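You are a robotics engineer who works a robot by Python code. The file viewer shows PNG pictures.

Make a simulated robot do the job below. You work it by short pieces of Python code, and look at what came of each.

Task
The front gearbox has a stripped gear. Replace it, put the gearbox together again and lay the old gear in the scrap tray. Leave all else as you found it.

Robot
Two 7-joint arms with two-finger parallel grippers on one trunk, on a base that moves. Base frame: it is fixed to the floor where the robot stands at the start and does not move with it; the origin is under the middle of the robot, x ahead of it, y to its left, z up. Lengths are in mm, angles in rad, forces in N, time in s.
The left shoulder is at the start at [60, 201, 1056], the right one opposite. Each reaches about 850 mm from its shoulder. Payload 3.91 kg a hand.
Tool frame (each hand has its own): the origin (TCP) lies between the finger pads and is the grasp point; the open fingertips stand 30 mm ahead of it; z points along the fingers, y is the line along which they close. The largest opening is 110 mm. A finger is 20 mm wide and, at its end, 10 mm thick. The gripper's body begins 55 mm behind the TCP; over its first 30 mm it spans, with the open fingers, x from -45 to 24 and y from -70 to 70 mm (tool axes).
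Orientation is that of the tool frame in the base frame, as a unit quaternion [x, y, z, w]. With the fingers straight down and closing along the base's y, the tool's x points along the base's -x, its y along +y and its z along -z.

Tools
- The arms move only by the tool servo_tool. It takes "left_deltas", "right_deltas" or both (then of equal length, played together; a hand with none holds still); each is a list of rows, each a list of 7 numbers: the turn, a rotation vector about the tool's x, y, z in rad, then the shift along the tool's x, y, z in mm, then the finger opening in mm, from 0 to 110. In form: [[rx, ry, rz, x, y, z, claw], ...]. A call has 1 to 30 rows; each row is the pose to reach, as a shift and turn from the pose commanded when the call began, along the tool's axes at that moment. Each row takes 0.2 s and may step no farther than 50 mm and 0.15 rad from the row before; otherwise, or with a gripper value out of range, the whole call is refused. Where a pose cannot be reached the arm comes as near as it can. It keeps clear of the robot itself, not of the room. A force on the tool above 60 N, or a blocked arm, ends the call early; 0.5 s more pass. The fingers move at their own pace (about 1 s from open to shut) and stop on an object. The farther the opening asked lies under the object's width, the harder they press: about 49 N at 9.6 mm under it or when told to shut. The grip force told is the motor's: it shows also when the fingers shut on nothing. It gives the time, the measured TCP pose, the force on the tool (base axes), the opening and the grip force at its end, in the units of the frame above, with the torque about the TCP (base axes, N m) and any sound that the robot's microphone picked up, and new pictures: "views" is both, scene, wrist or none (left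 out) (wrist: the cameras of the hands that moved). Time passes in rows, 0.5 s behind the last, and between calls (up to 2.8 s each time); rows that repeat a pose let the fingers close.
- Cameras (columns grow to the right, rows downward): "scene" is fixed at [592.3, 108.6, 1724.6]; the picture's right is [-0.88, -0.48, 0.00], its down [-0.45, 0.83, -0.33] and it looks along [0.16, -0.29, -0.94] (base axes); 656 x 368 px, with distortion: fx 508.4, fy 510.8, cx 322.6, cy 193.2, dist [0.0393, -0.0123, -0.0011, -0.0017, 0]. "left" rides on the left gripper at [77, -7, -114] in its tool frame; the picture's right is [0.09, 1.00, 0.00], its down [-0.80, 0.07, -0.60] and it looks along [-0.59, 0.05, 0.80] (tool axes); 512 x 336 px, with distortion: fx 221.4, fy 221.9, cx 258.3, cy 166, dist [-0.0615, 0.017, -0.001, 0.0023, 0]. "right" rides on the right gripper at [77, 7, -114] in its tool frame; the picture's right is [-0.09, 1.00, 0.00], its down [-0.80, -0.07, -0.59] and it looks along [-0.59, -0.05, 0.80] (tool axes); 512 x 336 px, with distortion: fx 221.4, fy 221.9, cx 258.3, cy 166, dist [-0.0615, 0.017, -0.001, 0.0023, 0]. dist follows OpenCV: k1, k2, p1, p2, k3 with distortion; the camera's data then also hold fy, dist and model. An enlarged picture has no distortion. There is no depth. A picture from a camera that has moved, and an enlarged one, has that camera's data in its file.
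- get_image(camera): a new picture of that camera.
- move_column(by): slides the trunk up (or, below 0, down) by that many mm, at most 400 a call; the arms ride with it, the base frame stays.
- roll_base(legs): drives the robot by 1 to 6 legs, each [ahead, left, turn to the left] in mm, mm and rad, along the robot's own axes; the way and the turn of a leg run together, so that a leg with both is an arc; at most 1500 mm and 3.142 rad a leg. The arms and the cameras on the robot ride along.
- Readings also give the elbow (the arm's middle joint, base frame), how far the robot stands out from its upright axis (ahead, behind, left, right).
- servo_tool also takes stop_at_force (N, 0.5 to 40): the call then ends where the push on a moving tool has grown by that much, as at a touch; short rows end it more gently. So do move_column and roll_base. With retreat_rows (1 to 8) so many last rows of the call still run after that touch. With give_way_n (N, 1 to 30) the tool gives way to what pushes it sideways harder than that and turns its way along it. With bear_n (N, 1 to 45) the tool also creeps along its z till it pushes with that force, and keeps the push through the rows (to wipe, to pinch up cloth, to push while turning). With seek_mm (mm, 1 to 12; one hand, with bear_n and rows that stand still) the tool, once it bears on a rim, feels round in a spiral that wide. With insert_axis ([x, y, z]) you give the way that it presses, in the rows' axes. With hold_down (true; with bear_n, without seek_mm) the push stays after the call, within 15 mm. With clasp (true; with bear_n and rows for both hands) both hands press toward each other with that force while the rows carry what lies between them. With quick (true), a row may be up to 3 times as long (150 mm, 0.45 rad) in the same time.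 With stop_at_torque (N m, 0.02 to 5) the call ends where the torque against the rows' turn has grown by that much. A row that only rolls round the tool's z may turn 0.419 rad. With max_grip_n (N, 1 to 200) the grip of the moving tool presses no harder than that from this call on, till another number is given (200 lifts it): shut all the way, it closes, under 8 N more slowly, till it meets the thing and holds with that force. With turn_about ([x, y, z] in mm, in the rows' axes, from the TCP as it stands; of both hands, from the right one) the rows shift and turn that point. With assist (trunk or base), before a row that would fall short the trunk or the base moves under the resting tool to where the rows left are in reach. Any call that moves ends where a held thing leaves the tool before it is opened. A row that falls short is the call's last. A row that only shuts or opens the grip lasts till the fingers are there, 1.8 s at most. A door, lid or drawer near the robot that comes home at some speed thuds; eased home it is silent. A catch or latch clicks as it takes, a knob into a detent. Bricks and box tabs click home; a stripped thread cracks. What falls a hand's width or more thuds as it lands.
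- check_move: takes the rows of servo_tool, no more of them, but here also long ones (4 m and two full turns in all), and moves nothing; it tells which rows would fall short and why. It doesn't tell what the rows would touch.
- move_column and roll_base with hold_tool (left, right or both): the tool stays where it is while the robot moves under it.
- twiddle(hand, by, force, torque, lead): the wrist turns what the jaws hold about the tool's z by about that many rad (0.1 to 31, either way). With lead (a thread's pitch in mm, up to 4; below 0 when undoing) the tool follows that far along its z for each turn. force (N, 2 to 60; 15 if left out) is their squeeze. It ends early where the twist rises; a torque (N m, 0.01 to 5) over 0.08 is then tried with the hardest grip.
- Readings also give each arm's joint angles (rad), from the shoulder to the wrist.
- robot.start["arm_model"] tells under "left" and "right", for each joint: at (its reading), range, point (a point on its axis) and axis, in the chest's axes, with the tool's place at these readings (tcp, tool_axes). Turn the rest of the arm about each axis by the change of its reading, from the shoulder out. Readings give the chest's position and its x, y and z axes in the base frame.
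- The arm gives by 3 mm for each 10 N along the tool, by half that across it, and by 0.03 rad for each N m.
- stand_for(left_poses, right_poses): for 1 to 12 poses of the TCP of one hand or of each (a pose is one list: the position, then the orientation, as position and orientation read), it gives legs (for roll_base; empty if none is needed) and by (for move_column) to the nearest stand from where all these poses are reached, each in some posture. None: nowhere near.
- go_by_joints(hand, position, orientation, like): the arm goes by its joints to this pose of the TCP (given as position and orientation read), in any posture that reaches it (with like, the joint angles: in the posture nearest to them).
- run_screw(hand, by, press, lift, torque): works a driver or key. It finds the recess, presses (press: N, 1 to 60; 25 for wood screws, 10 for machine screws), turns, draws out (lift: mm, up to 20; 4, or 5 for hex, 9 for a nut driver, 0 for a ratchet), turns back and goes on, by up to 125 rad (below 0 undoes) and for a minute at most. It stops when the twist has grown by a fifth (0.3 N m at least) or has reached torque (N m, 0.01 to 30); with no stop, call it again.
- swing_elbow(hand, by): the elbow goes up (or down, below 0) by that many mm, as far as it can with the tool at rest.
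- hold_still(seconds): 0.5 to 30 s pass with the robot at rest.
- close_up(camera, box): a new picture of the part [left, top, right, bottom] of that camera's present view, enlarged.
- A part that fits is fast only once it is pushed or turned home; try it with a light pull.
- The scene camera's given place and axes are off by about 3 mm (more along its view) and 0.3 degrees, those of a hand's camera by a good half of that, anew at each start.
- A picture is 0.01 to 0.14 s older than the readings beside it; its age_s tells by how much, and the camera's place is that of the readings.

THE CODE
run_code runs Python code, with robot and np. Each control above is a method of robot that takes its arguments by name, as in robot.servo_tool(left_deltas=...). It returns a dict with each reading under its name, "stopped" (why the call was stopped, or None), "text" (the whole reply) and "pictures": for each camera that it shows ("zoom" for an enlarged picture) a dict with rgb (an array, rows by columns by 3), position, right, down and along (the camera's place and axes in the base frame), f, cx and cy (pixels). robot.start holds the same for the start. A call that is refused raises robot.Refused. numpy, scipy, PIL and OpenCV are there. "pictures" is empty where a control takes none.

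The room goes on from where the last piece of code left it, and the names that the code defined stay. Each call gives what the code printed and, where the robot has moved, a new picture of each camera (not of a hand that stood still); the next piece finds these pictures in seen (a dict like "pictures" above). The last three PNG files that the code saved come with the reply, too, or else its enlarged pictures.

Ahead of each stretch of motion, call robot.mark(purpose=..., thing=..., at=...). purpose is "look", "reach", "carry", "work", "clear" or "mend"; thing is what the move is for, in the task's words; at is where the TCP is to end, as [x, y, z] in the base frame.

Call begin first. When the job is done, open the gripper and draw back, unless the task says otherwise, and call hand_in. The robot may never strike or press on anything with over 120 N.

Request:
begin()

```text
The code runs in /workdir/runs/start0.
t: 0.0
left_position: [435.0, 91.4, 1067.0]
left_orientation: [0.0, 1.0, 0.0, -0.001]
left_wrist_force: [0.5, 0.3, 0.8]
left_torque: [0.0, 0.0, 0.01]
left_opening: 110.0
left_finger_force: 0.1
left_joint angles: [-0.45, 0.417, -0.01, 1.63, -0.326, 1.264, 0.567]
left_elbow: [179.7, 253.9, 1368.9]
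right_position: [405.5, -184.6, 976.5]
right_orientation: [0.0, 1.0, 0.0, -0.001]
right_wrist_force: [0.7, 0.3, -0.7]
right_torque: [0.0, 0.0, 0.0]
right_opening: 110.0
right_finger_force: 0.0
right_joint angles: [-0.138, 0.342, 0.042, 1.944, -0.44, 0.967, 0.45]
right_elbow: [171.1, -298.1, 1360.7]
trunk travel left (down, up): [-500.0, 90.0]
robot x, y, heading: [3.0, 3.8, 0.002]
stands out: [488.0, 287.0, 320.0, 363.0]
chest position: [2.5, -0.5, 1055.8]
chest axes: [[1.0, 0.0, -0.0017], [0.0, 1.0, 0.0002], [0.0017, -0.0002, 1.0]]
at 0 s; pictures: scene, right, left
```

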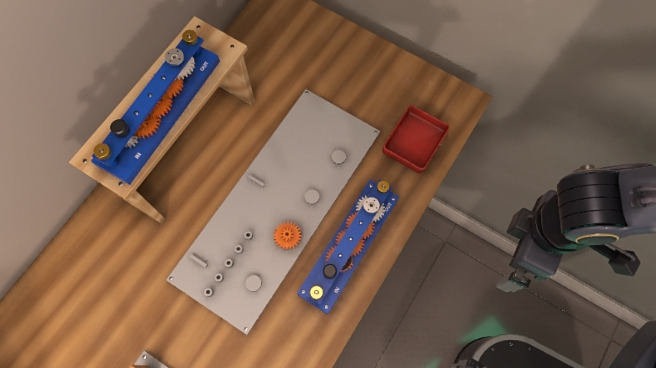

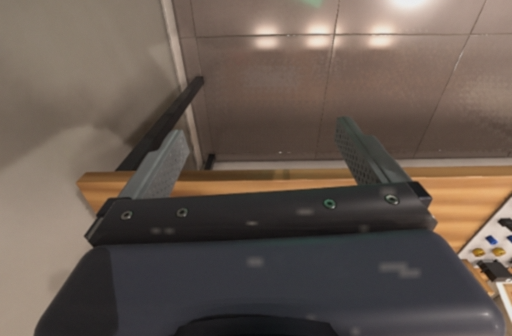

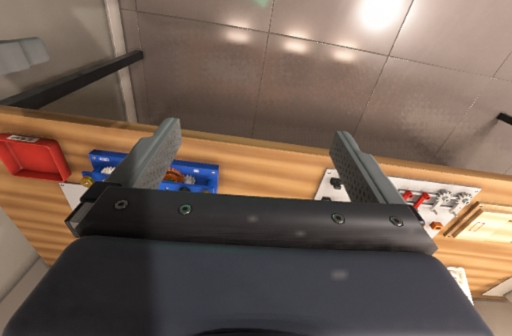

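```python
print(robot.start.keys())
for k,v in robot.start['pictures'].items():
    print(k,{a:b for a,b in v.items() if a!='rgb'})
print(robot.start['arm_model'])
from PIL import Image
def zoom(cam,box,name):
    r=robot.close_up(camera=cam,box=box)
    p=r['pictures']['zoom']
    Image.fromarray(p['rgb']).save(name)
    print(name,p['rgb'].shape,{a:b for a,b in p.items() if a!='rgb'})
    return p
z1=zoom('scene',[280,165,420,325],'z1.png')
z2=zoom('scene',[60,10,260,200],'z2.png')
z3=zoom('scene',[160,130,360,340],'z3.png')
```

```text
dict_keys(['stopped', 'text', 't', 'left_position', 'left_orientation', 'left_wrist_force', 'left_torque', 'left_opening', 'left_finger_force', 'left_joint angles', 'left_elbow', 'right_position', 'right_orientation', 'right_wrist_force', 'right_torque', 'right_opening', 'right_finger_force', 'right_joint angles', 'right_elbow', 'trunk travel left (down, up)', 'robot x, y, heading', 'stands out', 'chest position', 'chest axes', 'pictures', 'arm_model'])
scene {'position': array([ 592.3,  108.6, 1724.6]), 'right': array([-0.8781, -0.4784,  0.    ]), 'down': array([-0.4519,  0.8295, -0.3283]), 'along': array([ 0.157 , -0.2883, -0.9446]), 'f': 508.4, 'cx': 322.6, 'cy': 193.2, 'fy': 510.8, 'dist': array([ 0.0393, -0.0123, -0.0011, -0.0017,  0.    ]), 'model': 'radial', 'age_s': 0.029}
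right {'position': array([ 328.9, -178. , 1092.4]), 'right': array([0.0877, 0.9961, 0.0014]), 'down': array([ 0.8012, -0.0713,  0.5942]), 'along': array([ 0.592 , -0.051 , -0.8043]), 'f': 221.4, 'cx': 258.3, 'cy': 166.0, 'fy': 221.9, 'dist': array([-0.0615,  0.017 , -0.001 ,  0.0023,  0.    ]), 'model': 'radial', 'age_s': 0.025}
left {'position': array([ 360. ,   84.5, 1181.1]), 'right': array([-8.850e-02,  9.961e-01, -7.000e-04]), 'down': array([0.8007, 0.0715, 0.5948]), 'along': array([ 0.5924,  0.052 , -0.8039]), 'f': 221.4, 'cx': 258.3, 'cy': 166.0, 'fy': 221.9, 'dist': array([-0.0615,  0.017 , -0.001 ,  0.0023,  0.    ]), 'model': 'radial', 'age_s': 0.047}
{'left': {'at': [-0.45047, 0.41661, -0.0103, 1.63031, -0.32725, 1.26432, 0.56671], 'range': [[-2.25147, 2.25147], [-1.46608, 2.05949], [-2.56563, 2.56563], [0.03491, 2.6529], [-2.86234, 2.86234], [-2.00713, 2.00713], [-3.00197, 3.00197]], 'point': [[58.5, 146.4, -150.9], [58.2, 201.7, 0.3], [95.0, 216.7, 93.6], [180.8, 251.8, 311.2], [261.2, 200.7, 281.3], [432.0, 92.0, 217.8], [432.2, 92.0, 147.8]], 'axis': [[-0.0016, 0.3431, 0.9393], [0.4359, 0.8456, -0.3082], [-0.3628, -0.1483, -0.92], [0.4274, 0.8508, -0.3056], [-0.8051, 0.512, 0.2996], [0.5369, 0.8436, 0.001], [-0.0024, 0.0003, 1.0]], 'slides': [False, False, False, False, False, False, False], 'tcp': [432.5, 92.0, 12.8], 'tool_axes': [[-1.0, 0.0, -0.0024], [0.0, 1.0, -0.0003], [0.0024, -0.0003, -1.0]]}, 'right': {'at': [-0.13788, 0.34278, 0.04136, 1.94412, -0.44017, 0.96621, 0.45012], 'range': [[-2.25147, 2.25147], [-1.46608, 2.05949], [-2.56563, 2.56563], [0.03491, 2.6529], [-2.86234, 2.86234], [-2.00713, 2.00713], [-3.00197, 3.00197]], 'point': [[58.5, -146.0, -150.8], [58.2, -201.2, 0.4], [91.8, -229.5, 91.8], [170.2, -295.6, 305.0], [244.3, -259.8, 248.4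], [401.7, -183.9, 128.2], [401.9, -183.9, 58.2]], 'axis': [[0.0016, 0.3427, -0.9395], [-0.1381, 0.9305, 0.3392], [0.3314, -0.2793, 0.9012], [-0.1765, 0.9199, 0.3501], [0.7421, 0.358, -0.5667], [-0.4352, 0.9003, -0.0011], [0.0024, -0.0001, -1.0]], 'slides': [False, False, False, False, False, False, False], 'tcp': [402.2, -183.9, -76.8], 'tool_axes': [[-1.0, -0.0001, -0.0024], [-0.0001, 1.0, -0.0001], [0.0024, -0.0001, -1.0]]}}
z1.png (373, 656, 3) {'position': array([ 592.3,  108.6, 1724.6]), 'right': array([-0.8781, -0.4784,  0.    ]), 'down': array([-0.4519,  0.8295, -0.3283]), 'along': array([ 0.157 , -0.2883, -0.9446]), 'f': 1192.6, 'cx': 263.6, 'cy': 65.7, 'age_s': 0.029}
z2.png (373, 656, 3) {'position': array([ 592.3,  108.6, 1724.6]), 'right': array([-0.8781, -0.4784,  0.    ]), 'down': array([-0.4519,  0.8295, -0.3283]), 'along': array([ 0.157 , -0.2883, -0.9446]), 'f': 1009.4, 'cx': 647.1, 'cy': 359.4, 'age_s': 0.029}
z3.png (373, 656, 3) {'position': array([ 592.3,  108.6, 1724.6]), 'right': array([-0.8781, -0.4784,  0.    ]), 'down': array([-0.4519,  0.8295, -0.3283]), 'along': array([ 0.157 , -0.2883, -0.9446]), 'f': 908.7, 'cx': 438.9, 'cy': 112.3, 'age_s': 0.029}
at 0 s; pictures: z1.png, z2.png, z3.png
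```

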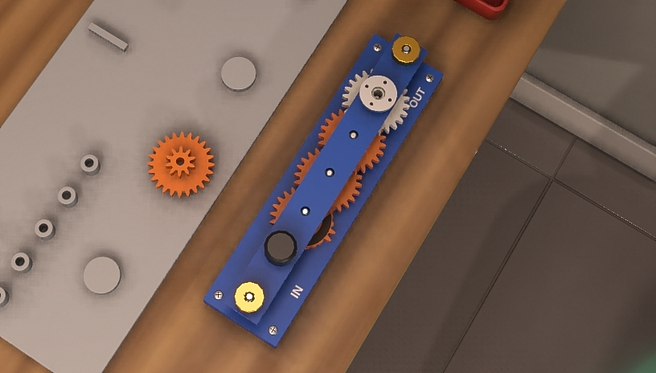

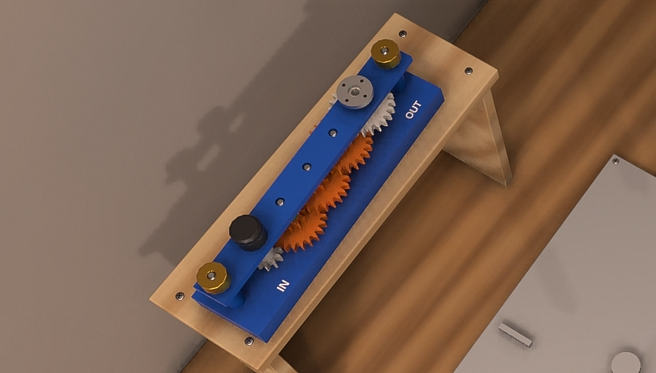

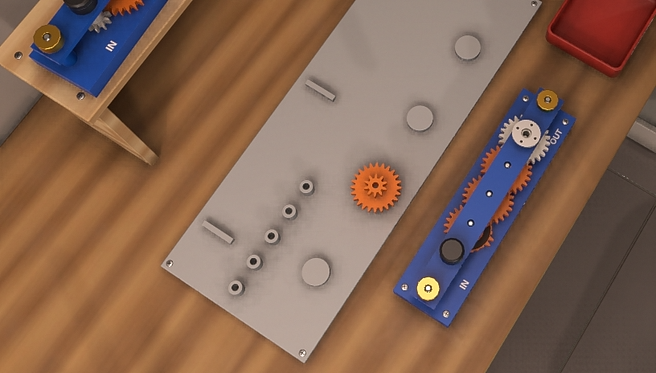

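```python
z1=zoom('scene',[295,245,385,315],'z1.png')
z2=zoom('scene',[325,175,415,245],'z2.png')
z3=zoom('scene',[305,210,395,280],'z3.png')
```

```text
z1.png (373, 656, 3) {'position': array([ 592.3,  108.6, 1724.6]), 'right': array([-0.8781, -0.4784,  0.    ]), 'down': array([-0.4519,  0.8295, -0.3283]), 'along': array([ 0.157 , -0.2883, -0.9446]), 'f': 2725.0, 'cx': 234.6, 'cy': -276.2, 'age_s': 0.029}
z2.png (373, 656, 3) {'position': array([ 592.3,  108.6, 1724.6]), 'right': array([-0.8781, -0.4784,  0.    ]), 'down': array([-0.4519,  0.8295, -0.3283]), 'along': array([ 0.157 , -0.2883, -0.9446]), 'f': 2721.7, 'cx': 74.1, 'cy': 96.7, 'age_s': 0.029}
z3.png (373, 656, 3) {'position': array([ 592.3,  108.6, 1724.6]), 'right': array([-0.8781, -0.4784,  0.    ]), 'down': array([-0.4519,  0.8295, -0.3283]), 'along': array([ 0.157 , -0.2883, -0.9446]), 'f': 2725.0, 'cx': 180.9, 'cy': -89.9, 'age_s': 0.029}
at 0 s; pictures: z1.png, z2.png, z3.png
```

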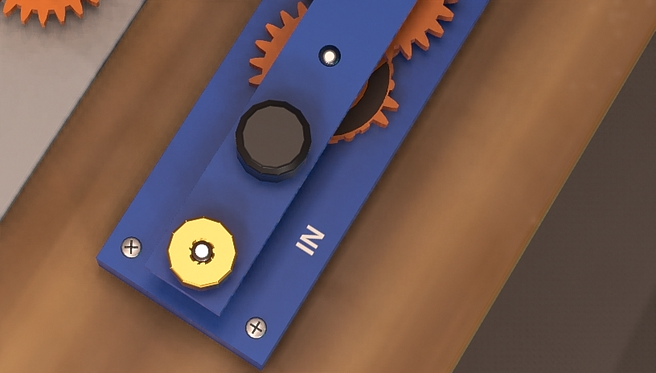

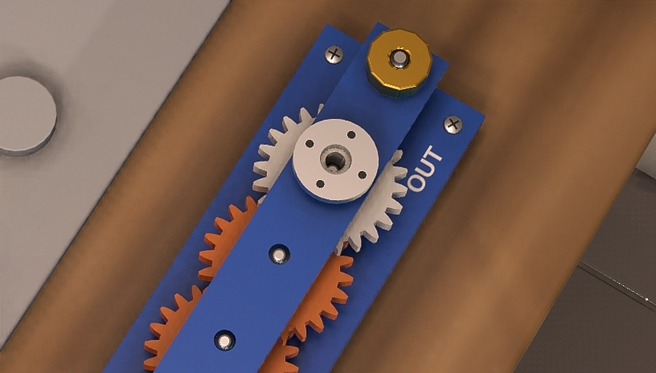

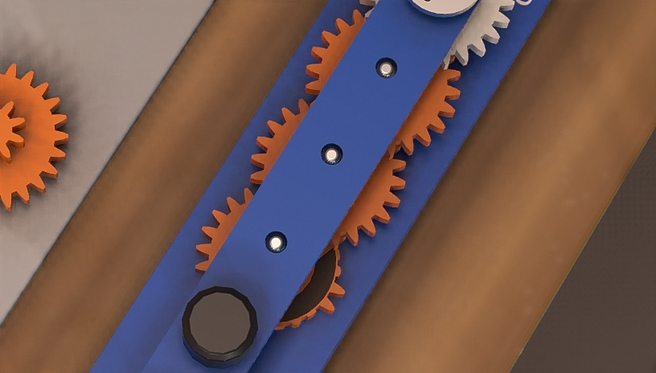

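```python
z4=zoom('scene',[235,205,335,265],'z1.png')
z5=zoom('scene',[80,95,185,185],'z2.png')
z6=zoom('scene',[135,20,235,115],'z3.png')
```

```text
z1.png (373, 656, 3) {'position': array([ 592.3,  108.6, 1724.6]), 'right': array([-0.8781, -0.4784,  0.    ]), 'down': array([-0.4519,  0.8295, -0.3283]), 'along': array([ 0.157 , -0.2883, -0.9446]), 'f': 3179.8, 'cx': 562.4, 'cy': -73.7, 'age_s': 0.029}
z2.png (373, 656, 3) {'position': array([ 592.3,  108.6, 1724.6]), 'right': array([-0.8781, -0.4784,  0.    ]), 'down': array([-0.4519,  0.8295, -0.3283]), 'along': array([ 0.157 , -0.2883, -0.9446]), 'f': 2126.7, 'cx': 1116.1, 'cy': 406.2, 'age_s': 0.029}
z3.png (373, 656, 3) {'position': array([ 592.3,  108.6, 1724.6]), 'right': array([-0.8781, -0.4784,  0.    ]), 'down': array([-0.4519,  0.8295, -0.3283]), 'along': array([ 0.157 , -0.2883, -0.9446]), 'f': 2017.8, 'cx': 869.7, 'cy': 679.1, 'age_s': 0.029}
at 0 s; pictures: z1.png, z2.png, z3.png
```

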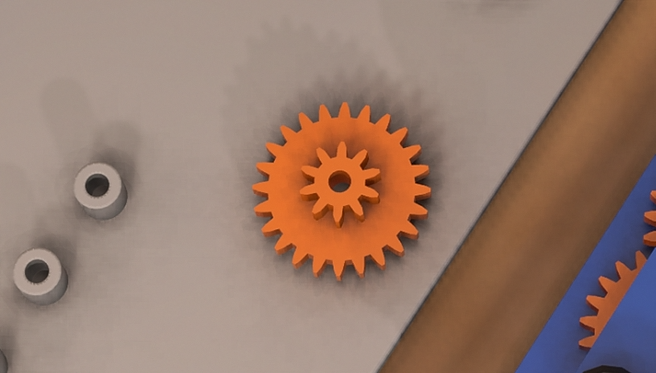

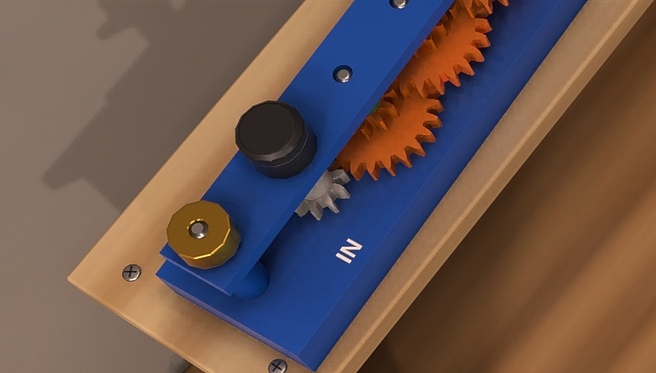

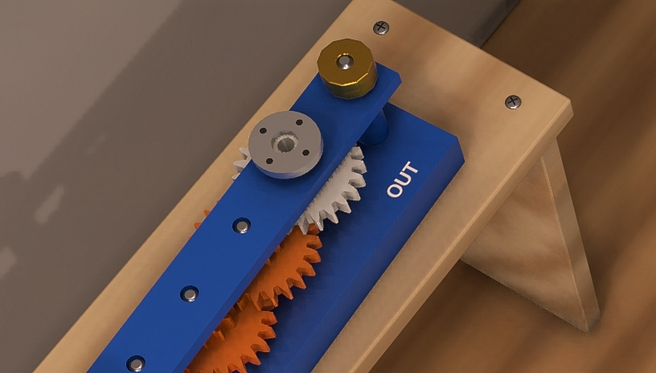

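```python
z7=zoom('left',[70,130,240,220],'z1.png')
z8=zoom('left',[310,150,512,260],'z2.png')
z9=zoom('left',[0,120,110,200],'z3.png')
```

```text
z1.png (333, 512, 3) {'position': array([ 360. ,   84.5, 1181.1]), 'right': array([-8.850e-02,  9.961e-01, -7.000e-04]), 'down': array([0.8007, 0.0715, 0.5948]), 'along': array([ 0.5924,  0.052 , -0.8039]), 'f': 632.2, 'cx': 564.1, 'cy': 138.8, 'age_s': 0.047}
z2.png (333, 512, 3) {'position': array([ 360. ,   84.5, 1181.1]), 'right': array([-8.850e-02,  9.961e-01, -7.000e-04]), 'down': array([0.8007, 0.0715, 0.5948]), 'along': array([ 0.5924,  0.052 , -0.8039]), 'f': 528.4, 'cx': -123.6, 'cy': 67.7, 'age_s': 0.047}
z3.png (333, 512, 3) {'position': array([ 360. ,   84.5, 1181.1]), 'right': array([-8.850e-02,  9.961e-01, -7.000e-04]), 'down': array([0.8007, 0.0715, 0.5948]), 'along': array([ 0.5924,  0.052 , -0.8039]), 'f': 867.1, 'cx': 1095.4, 'cy': 189.7, 'age_s': 0.047}
at 0 s; pictures: z1.png, z2.png, z3.png
```

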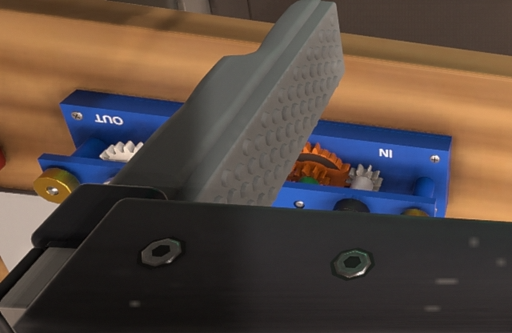

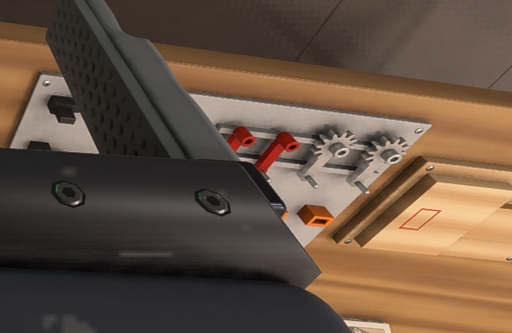

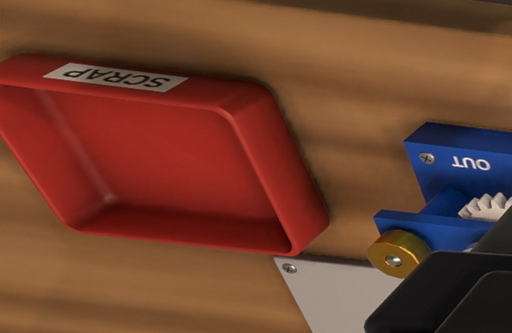

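```python
import cv2
np.set_printoptions(precision=1,suppress=True,linewidth=160)
def ray(p,u,v):
    if 'dist' in p and p.get('dist') is not None:
        K=np.array([[p['f'],0,p['cx']],[0,p.get('fy',p['f']),p['cy']],[0,0,1]])
        x,y=cv2.undistortPoints(np.array([[[u,v]]],float),K,np.array(p['dist'],float))[0,0]
    else:
        x=(u-p['cx'])/p['f'];y=(v-p['cy'])/p['f']
    d=np.array(p['along'])+x*np.array(p['right'])+y*np.array(p['down'])
    return np.array(p['position'],float),d/np.linalg.norm(d)
def onz(p,u,v,z):
    o,d=ray(p,u,v);return o+d*(z-o[2])/d[2]
def tri(*obs):
    A=np.zeros((3,3));b=np.zeros(3);rs=[]
    for p,u,v in obs:
        o,d=ray(p,u,v);M=np.eye(3)-np.outer(d,d);A+=M;b+=M@o;rs.append((o,M))
    X=np.linalg.solve(A,b)
    return X,[round(float(np.linalg.norm(M@(X-o))),1) for o,M in rs]
def proj(p,X):
    d=np.array(X,float)-p['position'];x=d@p['right'];y=d@p['down'];z=d@p['along']
    x/=z;y/=z
    if 'dist' in p:
        k1,k2,p1,p2,k3=p['dist'];r2=x*x+y*y;s=1+k1*r2+k2*r2*r2+k3*r2**3
        x,y=x*s+2*p1*x*y+p2*(r2+2*x*x),y*s+p1*(r2+2*y*y)+2*p2*x*y
        return np.array([p['cx']+p['f']*x,p['cy']+p['fy']*y])
    return np.array([p['cx']+p['f']*x,p['cy']+p['f']*y])
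print('screw OUT',tri((z7,77,116),(z9,427,158),(z2,453,124)))
print('screw IN',tri((z7,435,159),(z1,256,327)))
print('stud OUT',tri((z7,52,191),(z9,394,261),(z2,400,58)))
print('pin1',tri((z7,300,204),(z1,329,56)))
S0=robot.start['pictures']['scene']
print('plate screw',tri((z9,289,268),(S0,376.5,131)))
za=zoom('left',[160,155,225,197],'z1.png')
zb=zoom('scene',[185,220,285,305],'z2.png')
zc=zoom('scene',[235,135,385,215],'z3.png')
```

```text
screw OUT (array([ 621.3, -213.7,  839.4]), [0.8, 0.6, 1.5])
screw IN (array([636.1,  17. , 840.4]), [2.7, 2.7])
stud OUT (array([ 645.1, -208.8,  886.3]), [0.6, 0.9, 1.5])
pin1 (array([654.7, -65.4, 873.6]), [2.1, 2.1])
plate screw (array([ 711. , -325.7,  828.4]), [1.6, 1.6])
z1.png (333, 512, 3) {'position': array([ 360. ,   84.5, 1181.1]), 'right': array([-0.1,  1. , -0. ]), 'down': array([0.8, 0.1, 0.6]), 'along': array([ 0.6,  0.1, -0.8]), 'f': 1702.6, 'cx': 768.5, 'cy': 88.1, 'age_s': 0.047}
z2.png (373, 656, 3) {'position': array([ 592.3,  108.6, 1724.6]), 'right': array([-0.9, -0.5,  0. ]), 'down': array([-0.5,  0.8, -0.3]), 'along': array([ 0.2, -0.3, -0.9]), 'f': 2245.8, 'cx': 713.4, 'cy': -117.7, 'age_s': 0.029}
z3.png (373, 656, 3) {'position': array([ 592.3,  108.6, 1724.6]), 'right': array([-0.9, -0.5,  0. ]), 'down': array([-0.5,  0.8, -0.3]), 'along': array([ 0.2, -0.3, -0.9]), 'f': 2226.2, 'cx': 382.7, 'cy': 265.6, 'age_s': 0.029}
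at 0 s; pictures: z1.png, z2.png, z3.png
```

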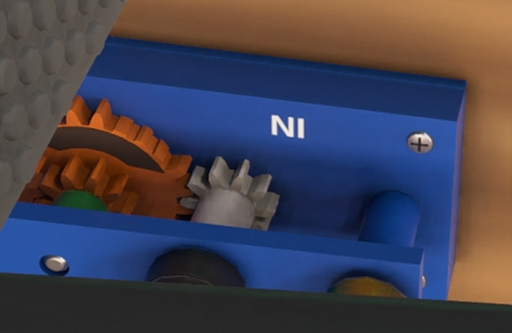

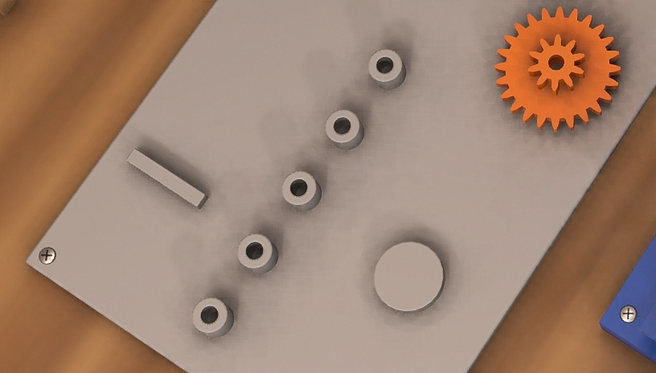

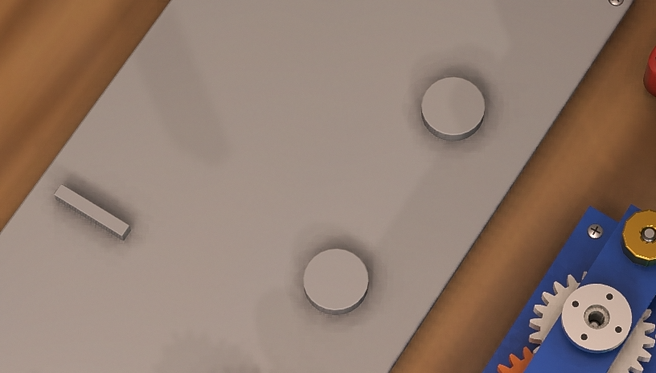

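```python
np.set_printoptions(precision=2,suppress=True,linewidth=160)
def show(n,p,u,v,z): print(n,onz(p,u,v,z))
show('nutIN',z1,202,251,886);show('knob',z1,273,137,900);show('pin1',z1,329,56,874)
show('pin1',z3,275,242,874);show('pin2',z3,331,154,874);show('pin3',z3,386,68,874)
show('flange',z2,335,159,890);show('nutOUT',z2,400,58,886)
for n,(p,u,v) in dict(a=(z1,131,246),b=(z1,256,327),c=(z2,334,54),d=(z2,453,124)).items(): show('screw'+n,p,u,v,840)
show('spare',z4,340,181,850)
for u,v in [(385,66),(342,126),(299,187),(255,250),(210,315)]: show('sock',zb,u,v,842)
show('disc',zb,408,275,836);show('disc',zc,336,279,836);show('disc',zc,453,105,836)
show('railA',zb,132,154,840);show('railA',zb,203,197,840);show('railB',zc,59,189,840);show('railB',zc,126,229,840)
for u,v in [(412,105),(449,124),(422,172),(383,150)]: show('tray',S0,u,v,850)
print('sizes')
for n,p,a,b,z in [('nut',z1,(169,251),(235,251),886),('knob',z1,(236,139),(311,139),900),('flange',z2,(292,159),(379,159),890),('spare',z4,(252,189),(432,192),845),('pinion',z4,(299,186),(382,178),850),('sock',zb,(369,66),(404,66),842),('sockhole',zb,(376,66),(394,66),842),('disc',zb,(374,275),(443,275),836)]:
    print(n,np.linalg.norm(onz(p,*a,z)-onz(p,*b,z)))
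show('bridge',z1,147,268,876);show('bridge',z1,219,316,876);show('bridge',z2,378,21,876);show('bridge',z2,448,61,876)
print(tri((za,55,263),(z1,329,56)), tri((za,420,143),(z1,256,327)))
print(tri((za,421,266),(z1,219,316)))
print(robot.stand_for(left_poses=[[660,20,900,0,1,0,0],[660,-210,900,0,1,0,0],[850,0,860,0,1,0,0]],right_poses=[[660,-210,900,0,1,0,0],[850,-200,860,0,1,0,0]]))
```

```text
nutIN [658.91   7.04 886.  ]
knob [655.41 -31.76 900.  ]
pin1 [654.06 -67.42 874.  ]
pin1 [654.19 -67.46 874.  ]
pin2 [ 651.85 -101.35  874.  ]
pin3 [ 649.43 -135.24  874.  ]
flange [ 647.07 -167.67  890.  ]
nutOUT [ 644.3  -210.25  886.  ]
screwa [683.42  11.01 840.  ]
screwb [635.84  14.3  840.  ]
screwc [ 667.85 -218.14  840.  ]
screwd [ 620.5  -214.84  840.  ]
spare [756.45 -61.11 850.  ]
sock [818.02 -28.13 842.  ]
sock [820.26   1.3  842.  ]
sock [822.26  30.54 842.  ]
sock [824.14  60.12 842.  ]
sock [825.91  89.99 842.  ]
disc [767.35  39.25 836.  ]
disc [ 754.42 -147.93  836.  ]
disc [ 748.49 -241.9   836.  ]
railA [888.56  51.   840.  ]
railA [854.16  52.04 840.  ]
railB [ 876.86 -125.78  840.  ]
railB [ 842.54 -123.83  840.  ]
tray [ 671.74 -398.76  850.  ]
tray [ 592.44 -395.63  850.  ]
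tray [ 596.19 -282.32  850.  ]
tray [ 679.01 -287.47  850.  ]
sizes
nut 20.146794597555566
knob 22.817284625728156
flange 28.018960645425885
spare 51.25820078832803
pinion 23.57244860734993
sock 14.158675135847817
sockhole 7.281604355578924
disc 27.245687529584533
bridge [672.09  18.49 876.  ]
bridge [645.61  20.65 876.  ]
bridge [ 657.18 -222.31  876.  ]
bridge [ 630.47 -220.72  876.  ]
(array([654.61, -65.72, 873.51]), [1.8, 1.8]) (array([636.08,  16.96, 840.61]), [2.6, 2.6])
(array([645.85,  22.93, 875.66]), [2.3, 2.3])
{'stopped': None, 'text': 'legs: [[300.0, -150.0, 0.0]]\nby: 0.0', 'legs': [[300.0, -150.0, 0.0]], 'by': 0.0, 'pictures': {}}
at 0 s; pictures: scene
```

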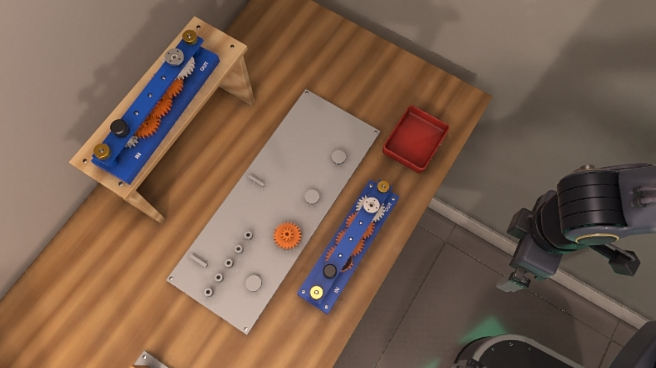

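```python
from scipy.spatial.transform import Rotation as R
from scipy.optimize import least_squares
for u,v in [(490,97),(335,366),(430,200),(312,0)]: show('edge',S0,u,v,824)
for u,v in [(70,161),(130,196),(247,45),(196,17)]: show('shelf',S0,u,v,960)
for u,v in [(163,220),(253,104)]: show('shelffoot',S0,u,v,824)
AM=robot.start['arm_model']
def fk(hand,q,full=False):
    m=AM[hand];Rm=np.eye(3);t=np.zeros(3);pts=[]
    for i in range(7):
        a=np.array(m['axis'][i]);a=a/np.linalg.norm(a);p=np.array(m['point'][i])
        pts.append(Rm@p+t)
        Ri=R.from_rotvec(a*(q[i]-m['at'][i])).as_matrix()
        t=t+Rm@(p-Ri@p);Rm=Rm@Ri
    P=Rm@np.array(m['tcp'])+t;O=Rm@np.array(m['tool_axes']).T
    return (P,O,pts) if full else (P,O)
def Rdown(yaw):  # yaw about base z from the start orientation
    return (R.from_euler('z',yaw)*R.from_quat([0,1,0,0]))
def ik(hand,P,Rt,chest,q0=None):
    m=AM[hand];rg=np.array(m['range']);q0=np.array(m['at']) if q0 is None else q0
    def f(q):
        p,o=fk(hand,q)
        return np.r_[(p+chest-P),300*(R.from_matrix(o).inv()*Rt).as_rotvec(),0.5*(q-q0)]
    s=least_squares(f,np.clip(q0,rg[:,0]+1e-3,rg[:,1]-1e-3),bounds=(rg[:,0],rg[:,1]))
    return s.x,np.linalg.norm(s.fun[:6])
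for bx,by in [(260,-100),(300,-120)]:
    print('stand',bx,by)
    ch=np.array([bx,by,1056.])
    for hand,pts in [('left',[[658,7,900],[650,-170,880],[750,-242,860],[825,90,860],[865,-37,870],[635,-340,880],[655,-60,1000]]),('right',[[658,7,900],[650,-101,880],[644,-210,900],[750,-242,860],[825,90,860],[865,-37,870],[635,-340,880]])]:
        for P in pts:
            for yaw in (0,-1.57,1.57):
                q,e=ik(hand,np.array(P,float),Rdown(yaw),ch)
                if yaw==0 or e>2: print(hand,P,yaw,q,round(e,1))
```

```text
edge [ 545.02 -503.87  824.  ]
edge [577.87  91.29 824.  ]
edge [ 559.64 -250.34  824.  ]
edge [ 970.4  -538.61  824.  ]
shelf [1102.22   21.87  960.  ]
shelf [983.91  24.81 960.  ]
shelf [ 967.59 -302.5   960.  ]
shelf [1077.47 -308.39  960.  ]
shelffoot [973.93  19.17 824.  ]
shelffoot [ 953.06 -264.29  824.  ]
stand 260 -100
left [658, 7, 900] 0 [-0.38  0.61 -0.09  1.98 -0.44  0.71  0.65] 0.0
left [650, -170, 880] 0 [-0.71  0.92 -0.04  1.7  -0.34  0.77  0.95] 0.0
left [750, -242, 860] 0 [-0.65  1.24 -0.01  1.11 -0.31  1.03  0.84] 0.0
left [825, 90, 860] 0 [-0.06  0.92 -0.05  1.35 -0.39  0.92  0.27] 0.0
left [865, -37, 870] 0 [-0.26  1.13 -0.03  1.04 -0.36  1.09  0.43] 0.0
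left [635, -340, 880] 0 [-0.92  1.25  0.02  1.16 -0.26  1.03  1.09] 0.0
left [655, -60, 1000] 0 [-0.54  0.51 -0.    1.81 -0.35  1.04  0.75] 0.0
right [658, 7, 900] 0 [-0.69  0.96  0.06  1.56 -0.39  0.9   1.02] 0.0
right [650, -101, 880] 0 [-0.54  0.8   0.    1.86 -0.46  0.72  0.93] 0.0
right [644, -210, 900] 0 [-0.31  0.58 -0.    2.04 -0.52  0.71  0.73] 0.0
right [750, -242, 860] 0 [-0.14  0.81 -0.01  1.67 -0.5   0.78  0.51] 0.0
right [825, 90, 860] 0 [-0.62  1.6   0.09  0.35 -0.38  1.42  0.72] 0.0
right [865, -37, 870] 0 [-0.41  1.35  0.06  0.73 -0.4   1.25  0.59] 0.0
right [635, -340, 880] 0 [ 0.03  0.46 -0.07  2.11 -0.57  0.62  0.39] 0.0
stand 300 -120
left [658, 7, 900] 0 [-0.38  0.51 -0.12  2.14 -0.47  0.65  0.68] 0.0
left [650, -170, 880] 0 [-0.75  0.85 -0.06  1.87 -0.35  0.69  1.  ] 0.0
left [750, -242, 860] 0 [-0.68  1.13 -0.02  1.35 -0.32  0.91  0.9 ] 0.0
left [825, 90, 860] 0 [-0.04  0.82 -0.07  1.54 -0.41  0.83  0.28] 0.0
left [865, -37, 870] 0 [-0.25  1.01 -0.04  1.28 -0.37  0.97  0.46] 0.0
left [635, -340, 880] 0 [-0.97  1.16  0.01  1.36 -0.25  0.93  1.15] 0.0
left [655, -60, 1000] 0 [-0.55  0.39  0.01  1.97 -0.36  1.    0.78] 0.0
right [658, 7, 900] 0 [-0.78  0.95  0.06  1.63 -0.38  0.86  1.11] 0.0
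right [650, -101, 880] 0 [-0.64  0.79 -0.    1.95 -0.45  0.67  1.03] 0.0
right [644, -210, 900] 0 [-0.4   0.55 -0.    2.15 -0.54  0.66  0.86] 0.0
right [750, -242, 860] 0 [-0.21  0.76 -0.03  1.82 -0.52  0.7   0.62] 0.0
right [825, 90, 860] 0 [-0.67  1.51  0.09  0.59 -0.37  1.3   0.83] 0.0
right [865, -37, 870] 0 [-0.47  1.27  0.06  0.93 -0.4   1.15  0.69] 0.0
right [635, -340, 880] 0 [-0.05  0.41 -0.09  2.26 -0.62  0.55  0.51] 0.0
at 0 s; pictures: none, as the robot has not moved
```

```python
REF=dict(z1=z1,z2=z2,z3=z3,z4=z4,z5=z5,z6=z6,za=za,zb=zb,zc=zc,z7=z7,z9=z9,S0=S0)
robot.mark(purpose='reach',thing='front gearbox',at=[700,-20,1067])
r=robot.roll_base(legs=[[260,-110,0]])
print(r['text'])
last=r
```

```text
t: 2.3
left_position: [699.8, -21.2, 1066.5]
left_orientation: [0.002, 1.0, -0.001, -0.002]
left_wrist_force: [1.0, 0.0, 0.6]
left_torque: [-0.05, -0.01, -0.03]
left_opening: 110.0
left_finger_force: 0.0
left_joint angles: [-0.45, 0.417, -0.01, 1.63, -0.326, 1.265, 0.565]
left_elbow: [450.1, 139.7, 1367.3]
right_position: [667.4, -296.4, 977.3]
right_orientation: [0.002, 1.0, 0.0, -0.001]
right_wrist_force: [-0.6, -0.4, 0.7]
right_torque: [-0.01, 0.0, 0.0]
right_opening: 110.0
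right_finger_force: 0.0
right_joint angles: [-0.138, 0.344, 0.042, 1.943, -0.44, 0.967, 0.449]
right_elbow: [432.0, -404.2, 1359.7]
trunk travel left (down, up): [-500.0, 90.0]
robot x, y, heading: [266.3, -111.5, -0.001]
stands out: [489.0, 287.0, 320.0, 363.0]
chest position: [264.5, -110.6, 1055.6]
chest axes: [[1.0, -0.0039, -0.002], [0.0039, 1.0, 0.0003], [0.002, -0.0003, 1.0]]
at 2 s; pictures: scene, right, left
```

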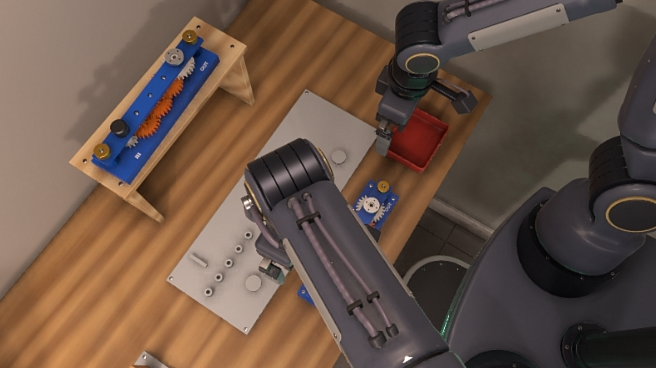

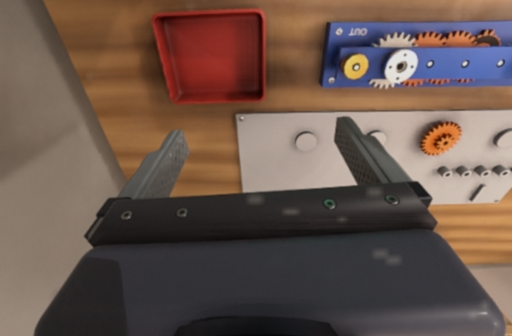

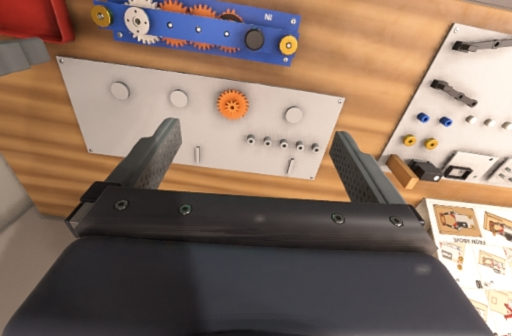

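```python
A_L=seen['left'];A_R=seen['right']
print({k:v for k,v in A_L.items() if k!='rgb'})
l1=zoom('left',[205,0,310,70],'z1.png')
r1=zoom('right',[315,15,435,95],'z2.png')
r2=zoom('right',[400,15,512,95],'z3.png')
```

```text
{'position': array([ 624.1,  -27. , 1180.7]), 'right': array([-0.08,  1.  ,  0.  ]), 'down': array([0.8 , 0.07, 0.59]), 'along': array([ 0.59,  0.05, -0.81]), 'f': 221.4, 'cx': 258.3, 'cy': 166.0, 'fy': 221.9, 'dist': array([-0.06,  0.02, -0.  ,  0.  ,  0.  ]), 'model': 'radial', 'age_s': 0.048}
z1.png (333, 512, 3) {'position': array([ 624.1,  -27. , 1180.7]), 'right': array([-0.08,  1.  ,  0.  ]), 'down': array([0.8 , 0.07, 0.59]), 'along': array([ 0.59,  0.05, -0.81]), 'f': 990.7, 'cx': 261.4, 'cy': 765.4, 'age_s': 0.048}
z2.png (333, 512, 3) {'position': array([ 591.7, -289.6, 1091.9]), 'right': array([0.09, 1.  , 0.  ]), 'down': array([ 0.8 , -0.07,  0.59]), 'along': array([ 0.59, -0.05, -0.81]), 'f': 857.4, 'cx': -211.1, 'cy': 609.2, 'age_s': 0.026}
z3.png (333, 512, 3) {'position': array([ 591.7, -289.6, 1091.9]), 'right': array([0.09, 1.  , 0.  ]), 'down': array([ 0.8 , -0.07,  0.59]), 'along': array([ 0.59, -0.05, -0.81]), 'f': 862.6, 'cx': -544.3, 'cy': 615.0, 'age_s': 0.026}
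at 2 s; pictures: z1.png, z2.png, z3.png
```

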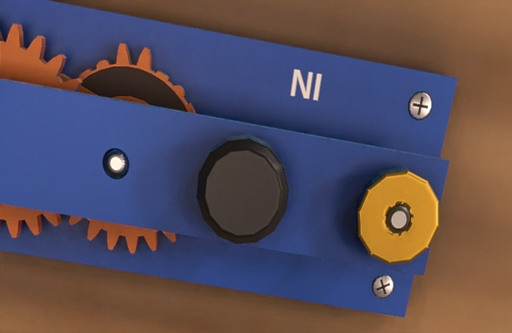

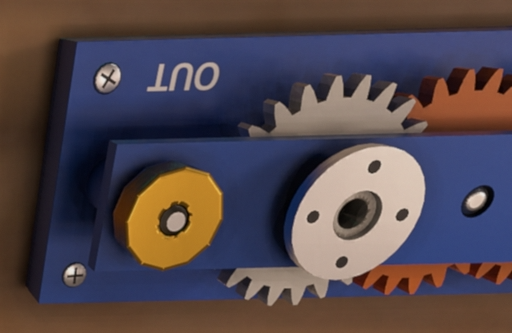

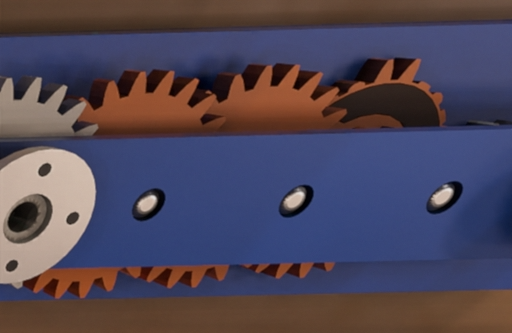

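```python
l2=zoom('left',[85,0,205,70],'z1.png')
l3=zoom('left',[205,85,335,185],'z2.png')
r3=zoom('right',[400,110,512,205],'z3.png')
```

```text
z1.png (333, 512, 3) {'position': array([ 624.1,  -27. , 1180.7]), 'right': array([-0.08,  1.  ,  0.  ]), 'down': array([0.8 , 0.07, 0.59]), 'along': array([ 0.59,  0.05, -0.81]), 'f': 874.9, 'cx': 726.2, 'cy': 703.4, 'age_s': 0.048}
z2.png (333, 512, 3) {'position': array([ 624.1,  -27. , 1180.7]), 'right': array([-0.08,  1.  ,  0.  ]), 'down': array([0.8 , 0.07, 0.59]), 'along': array([ 0.59,  0.05, -0.81]), 'f': 730.7, 'cx': 217.2, 'cy': 269.7, 'age_s': 0.048}
z3.png (333, 512, 3) {'position': array([ 591.7, -289.6, 1091.9]), 'right': array([0.09, 1.  , 0.  ]), 'down': array([ 0.8 , -0.07,  0.59]), 'along': array([ 0.59, -0.05, -0.81]), 'f': 739.8, 'cx': -424.7, 'cy': 194.9, 'age_s': 0.026}
at 2 s; pictures: z1.png, z2.png, z3.png
```

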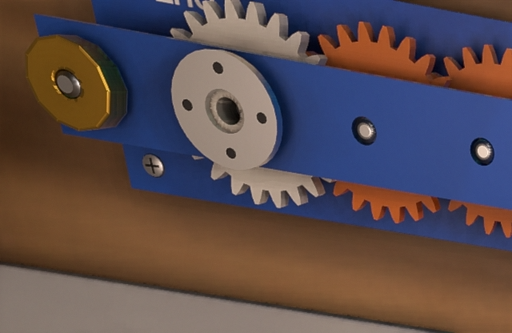

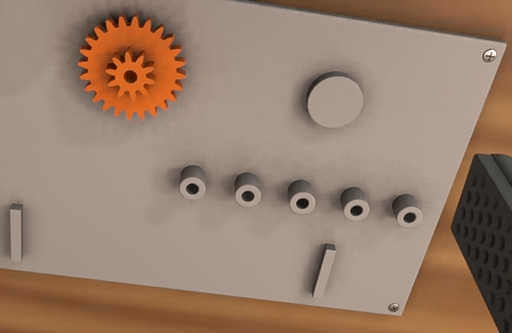

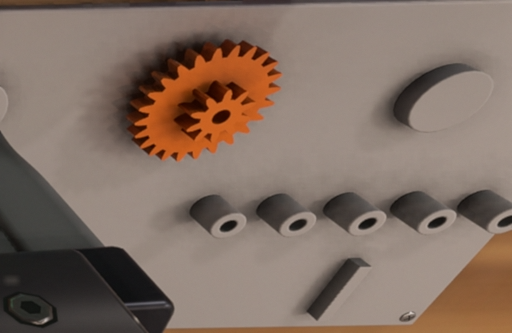

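```python
F=REF
T={}
def tt(n,*o):
    X,e=tri(*o);T[n]=X;print(n,X,e)
tt('pin1',(l1,116,162),(r2,443,196),(F['z1'],329,56))
tt('pin2',(l2,484,150),(r2,294,201),(F['z3'],331,154))
tt('pin3',(l2,364,130),(r2,147,204),(r1,476,201),(F['z3'],386,68))
tt('studOUT',(l2,65,83),(r1,176,221),(F['z2'],400,58))
tt('studIN',(l1,399,217),(F['z1'],202,251))
tt('flh1',(l2,218,67),(r1,374,166),(F['z2'],361,176))
for n,a in enumerate([(351,134),(309,143),(319,184),(361,176)]):
    print(a,tri((l2,218,67),(r1,374,166),(F['z2'],*a)))
tt('flange',(l2,224.5,110),(r1,358,215),(F['z2'],335,159))
tt('knob',(l1,242,194),(F['z1'],273,136))
tt('scrOUTn',(r1,107,77),(F['z2'],453,124))
tt('scrOUTf',(r1,75,273),(l2,152,166),(F['z2'],334,54))
tt('scrINn',(l1,420,105),(F['z1'],256,327),(F['za'],420,143))
tt('scrINf',(l1,383,286),(F['z1'],131,246))
tt('spare',(l3,130,76),(r3,221,117),(F['z4'],340,181))
for i,(a,b,c) in enumerate([((192,188),(229,226),(385,66)),((247,196),(298,225),(342,126)),((302,203),(367,223),(299,187)),((356,210),(437,222),(255,250))]):
    tt('sock%d'%i,(l3,*a),(r3,*b),(F['zb'],*c))
tt('disc0',(l3,335,102),(r3,451,101),(F['zb'],408,275))
tt('railA_near',(l3,330,251),(r3,364,266),(F['zb'],204,198))
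tt('plscrew',(l3,393,307),(r3,407,316),(F['zb'],47,255))
tt('br_OUT_near',(l2,35,15),(r1,115,141),(F['z2'],448,58))
tt('br_IN_near',(l1,450,160),(F['z1'],219,316),(F['za'],421,266))
```

```text
pin1 [653.5  -65.02 874.05] [2.4, 1.0, 2.4]
pin2 [651.33 -98.86 873.68] [2.4, 0.8, 2.5]
pin3 [ 648.76 -132.99  873.91] [2.0, 0.8, 0.7, 2.3]
studOUT [ 643.79 -207.89  887.05] [1.4, 1.1, 1.9]
studIN [656.83   9.7  907.54] [0.4, 0.4]
flh1 [ 636.82 -166.18  885.33] [1.5, 1.0, 1.9]
(351, 134) (array([ 639.44, -169.68,  889.55]), [6.8, 4.7, 10.3])
(309, 143) (array([ 643.44, -166.54,  885.64]), [6.5, 7.6, 14.0])
(319, 184) (array([ 640.86, -163.12,  881.44]), [4.6, 4.1, 8.0])
(361, 176) (array([ 636.82, -166.18,  885.33]), [1.5, 1.0, 1.9])
flange [ 646.66 -166.93  885.68] [1.7, 1.1, 2.2]
knob [653.76 -28.65 919.4 ] [0.3, 0.3]
scrOUTn [ 619.33 -213.07  844.46] [1.0, 1.0]
scrOUTf [ 667.28 -215.49  840.93] [1.7, 1.7, 2.2]
scrINn [635.61  18.06 842.35] [1.8, 3.5, 1.9]
scrINf [680.38  13.79 863.45] [0.7, 0.7]
spare [756.31 -58.71 849.94] [2.5, 1.1, 2.4]
sock0 [817.61 -25.72 843.55] [2.4, 1.1, 2.1]
sock1 [819.73   3.67 843.85] [2.6, 1.3, 2.1]
sock2 [821.53  33.09 843.91] [2.9, 1.6, 2.4]
sock3 [823.3   62.54 844.31] [2.9, 1.6, 2.3]
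disc0 [766.52  41.82 836.87] [2.9, 1.7, 2.6]
railA_near [854.55  54.53 837.6 ] [3.6, 2.0, 2.5]
plscrew [898.45 102.89 830.78] [2.8, 1.7, 2.1]
br_OUT_near [ 629.63 -219.54  873.75] [2.1, 2.0, 3.1]
br_IN_near [645.6   23.72 876.77] [1.4, 3.0, 1.8]
at 2 s; pictures: none, as the robot has not moved
```

```python
zz=zoom('scene',[95,112,150,158],'z1.png')
zz2=zoom('scene',[155,28,215,85],'z2.png')
zz3=zoom('right',[378,40,428,90],'z3.png')
```

```text
z1.png (373, 656, 3) {'position': array([ 592.3,  108.6, 1724.6]), 'right': array([-0.88, -0.48,  0.  ]), 'down': array([-0.45,  0.83, -0.33]), 'along': array([ 0.16, -0.29, -0.94]), 'f': 4156.8, 'cx': 1949.5, 'cy': 655.7, 'age_s': 0.03}
z2.png (373, 656, 3) {'position': array([ 592.3,  108.6, 1724.6]), 'right': array([-0.88, -0.48,  0.  ]), 'down': array([-0.45,  0.83, -0.33]), 'along': array([ 0.16, -0.29, -0.94]), 'f': 3362.1, 'cx': 1230.5, 'cy': 1079.5, 'age_s': 0.03}
z3.png (333, 512, 3) {'position': array([ 591.7, -289.6, 1091.9]), 'right': array([0.09, 1.  , 0.  ]), 'down': array([ 0.8 , -0.07,  0.59]), 'along': array([ 0.59, -0.05, -0.81]), 'f': 1381.1, 'cx': -673.4, 'cy': 814.7, 'age_s': 0.026}
at 2 s; pictures: z1.png, z2.png, z3.png
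```

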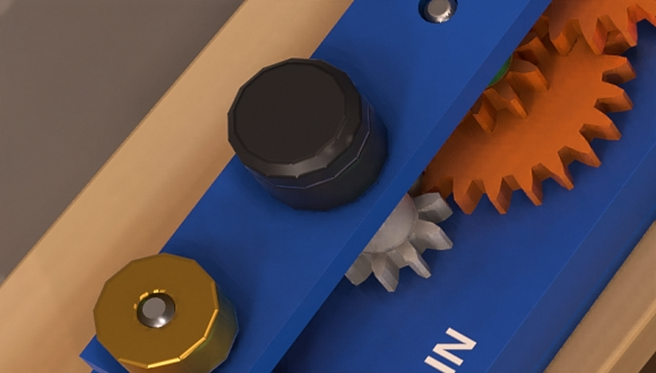

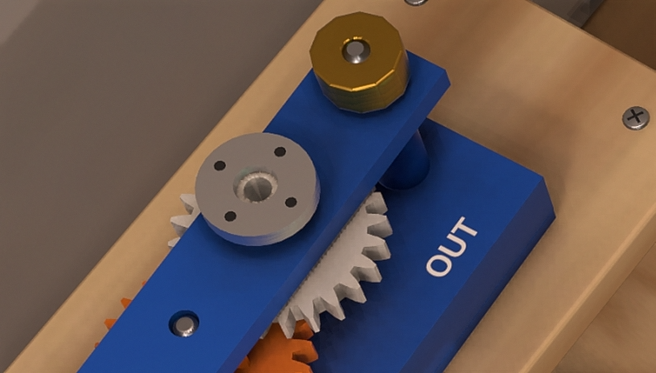

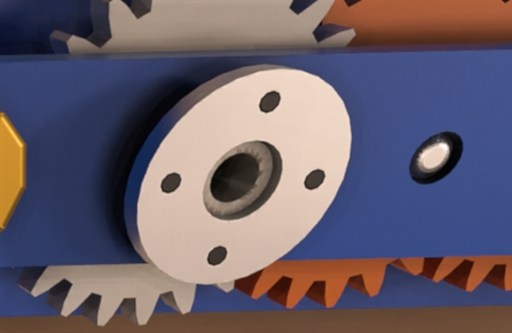

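```python
from PIL import ImageDraw
def pose(r,hand): return np.array(r[hand+'_position'],float),R.from_quat(r[hand+'_orientation'])
def overlay(p,pts,name,col=(0,255,0),scale=2,lines=None):
    im=Image.fromarray(p['rgb']).resize((p['rgb'].shape[1]*scale,p['rgb'].shape[0]*scale),Image.BICUBIC);d=ImageDraw.Draw(im)
    for X in pts:
        u,v=(proj(p,X)+0.5)*scale-0.5;d.line([u-4,v,u+4,v],fill=col);d.line([u,v-4,u,v+4],fill=col)
    for L in (lines or []):
        d.line([tuple((proj(p,X)+0.5)*scale-0.5) for X in L],fill=col)
    im.save(name)
P,Q=pose(last,'left')
tips=[P+Q.apply([sx*10,sy*y,30]) for sx in(-1,0,1) for sy in(-1,1) for y in (55,65)]
fa=zoom('left',[145,105,205,165],'z1.png');overlay(fa,tips,'z1.png',scale=1)
fb=zoom('left',[315,115,375,175],'z2.png');overlay(fb,tips,'z2.png',scale=1)
for h in('left','right'):
    P,Q=pose(last,h);p=seen[h]
    print(h,Q.inv().apply(p['position']-P),[np.round(Q.inv().apply(p[k]),4).tolist() for k in('right','down','along')], last[h+'_orientation'])
    q=last[h+'_joint angles'];pp,oo=fk(h,q);C=np.array(last['chest axes']).T
    print('fk',C@pp+last['chest position'],P)
```

```text
z1.png (333, 512, 3) {'position': array([ 624.1,  -27. , 1180.7]), 'right': array([-0.08,  1.  ,  0.  ]), 'down': array([0.8 , 0.07, 0.59]), 'along': array([ 0.59,  0.05, -0.81]), 'f': 1205.0, 'cx': 717.4, 'cy': 338.0, 'age_s': 0.048}
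z2.png (333, 512, 3) {'position': array([ 624.1,  -27. , 1180.7]), 'right': array([-0.08,  1.  ,  0.  ]), 'down': array([0.8 , 0.07, 0.59]), 'along': array([ 0.59,  0.05, -0.81]), 'f': 1211.9, 'cx': -223.9, 'cy': 282.4, 'age_s': 0.048}
left [  76.13   -6.33 -113.88] [[0.0877, 0.9962, -0.0032], [-0.8002, 0.0685, -0.5958], [-0.5933, 0.0549, 0.8031]] [0.002, 1.0, -0.001, -0.002]
fk [ 697.24  -20.42 1067.48] [ 699.8  -21.2 1066.5]
right [  75.96    6.5  -114.45] [[-0.0864, 0.9963, -0.0019], [-0.8011, -0.0707, -0.5942], [-0.5921, -0.0498, 0.8043]] [0.002, 1.0, 0.0, -0.001]
fk [ 666.02 -295.72  977.89] [ 667.4 -296.4  977.3]
at 2 s; pictures: z1.png, z2.png
```

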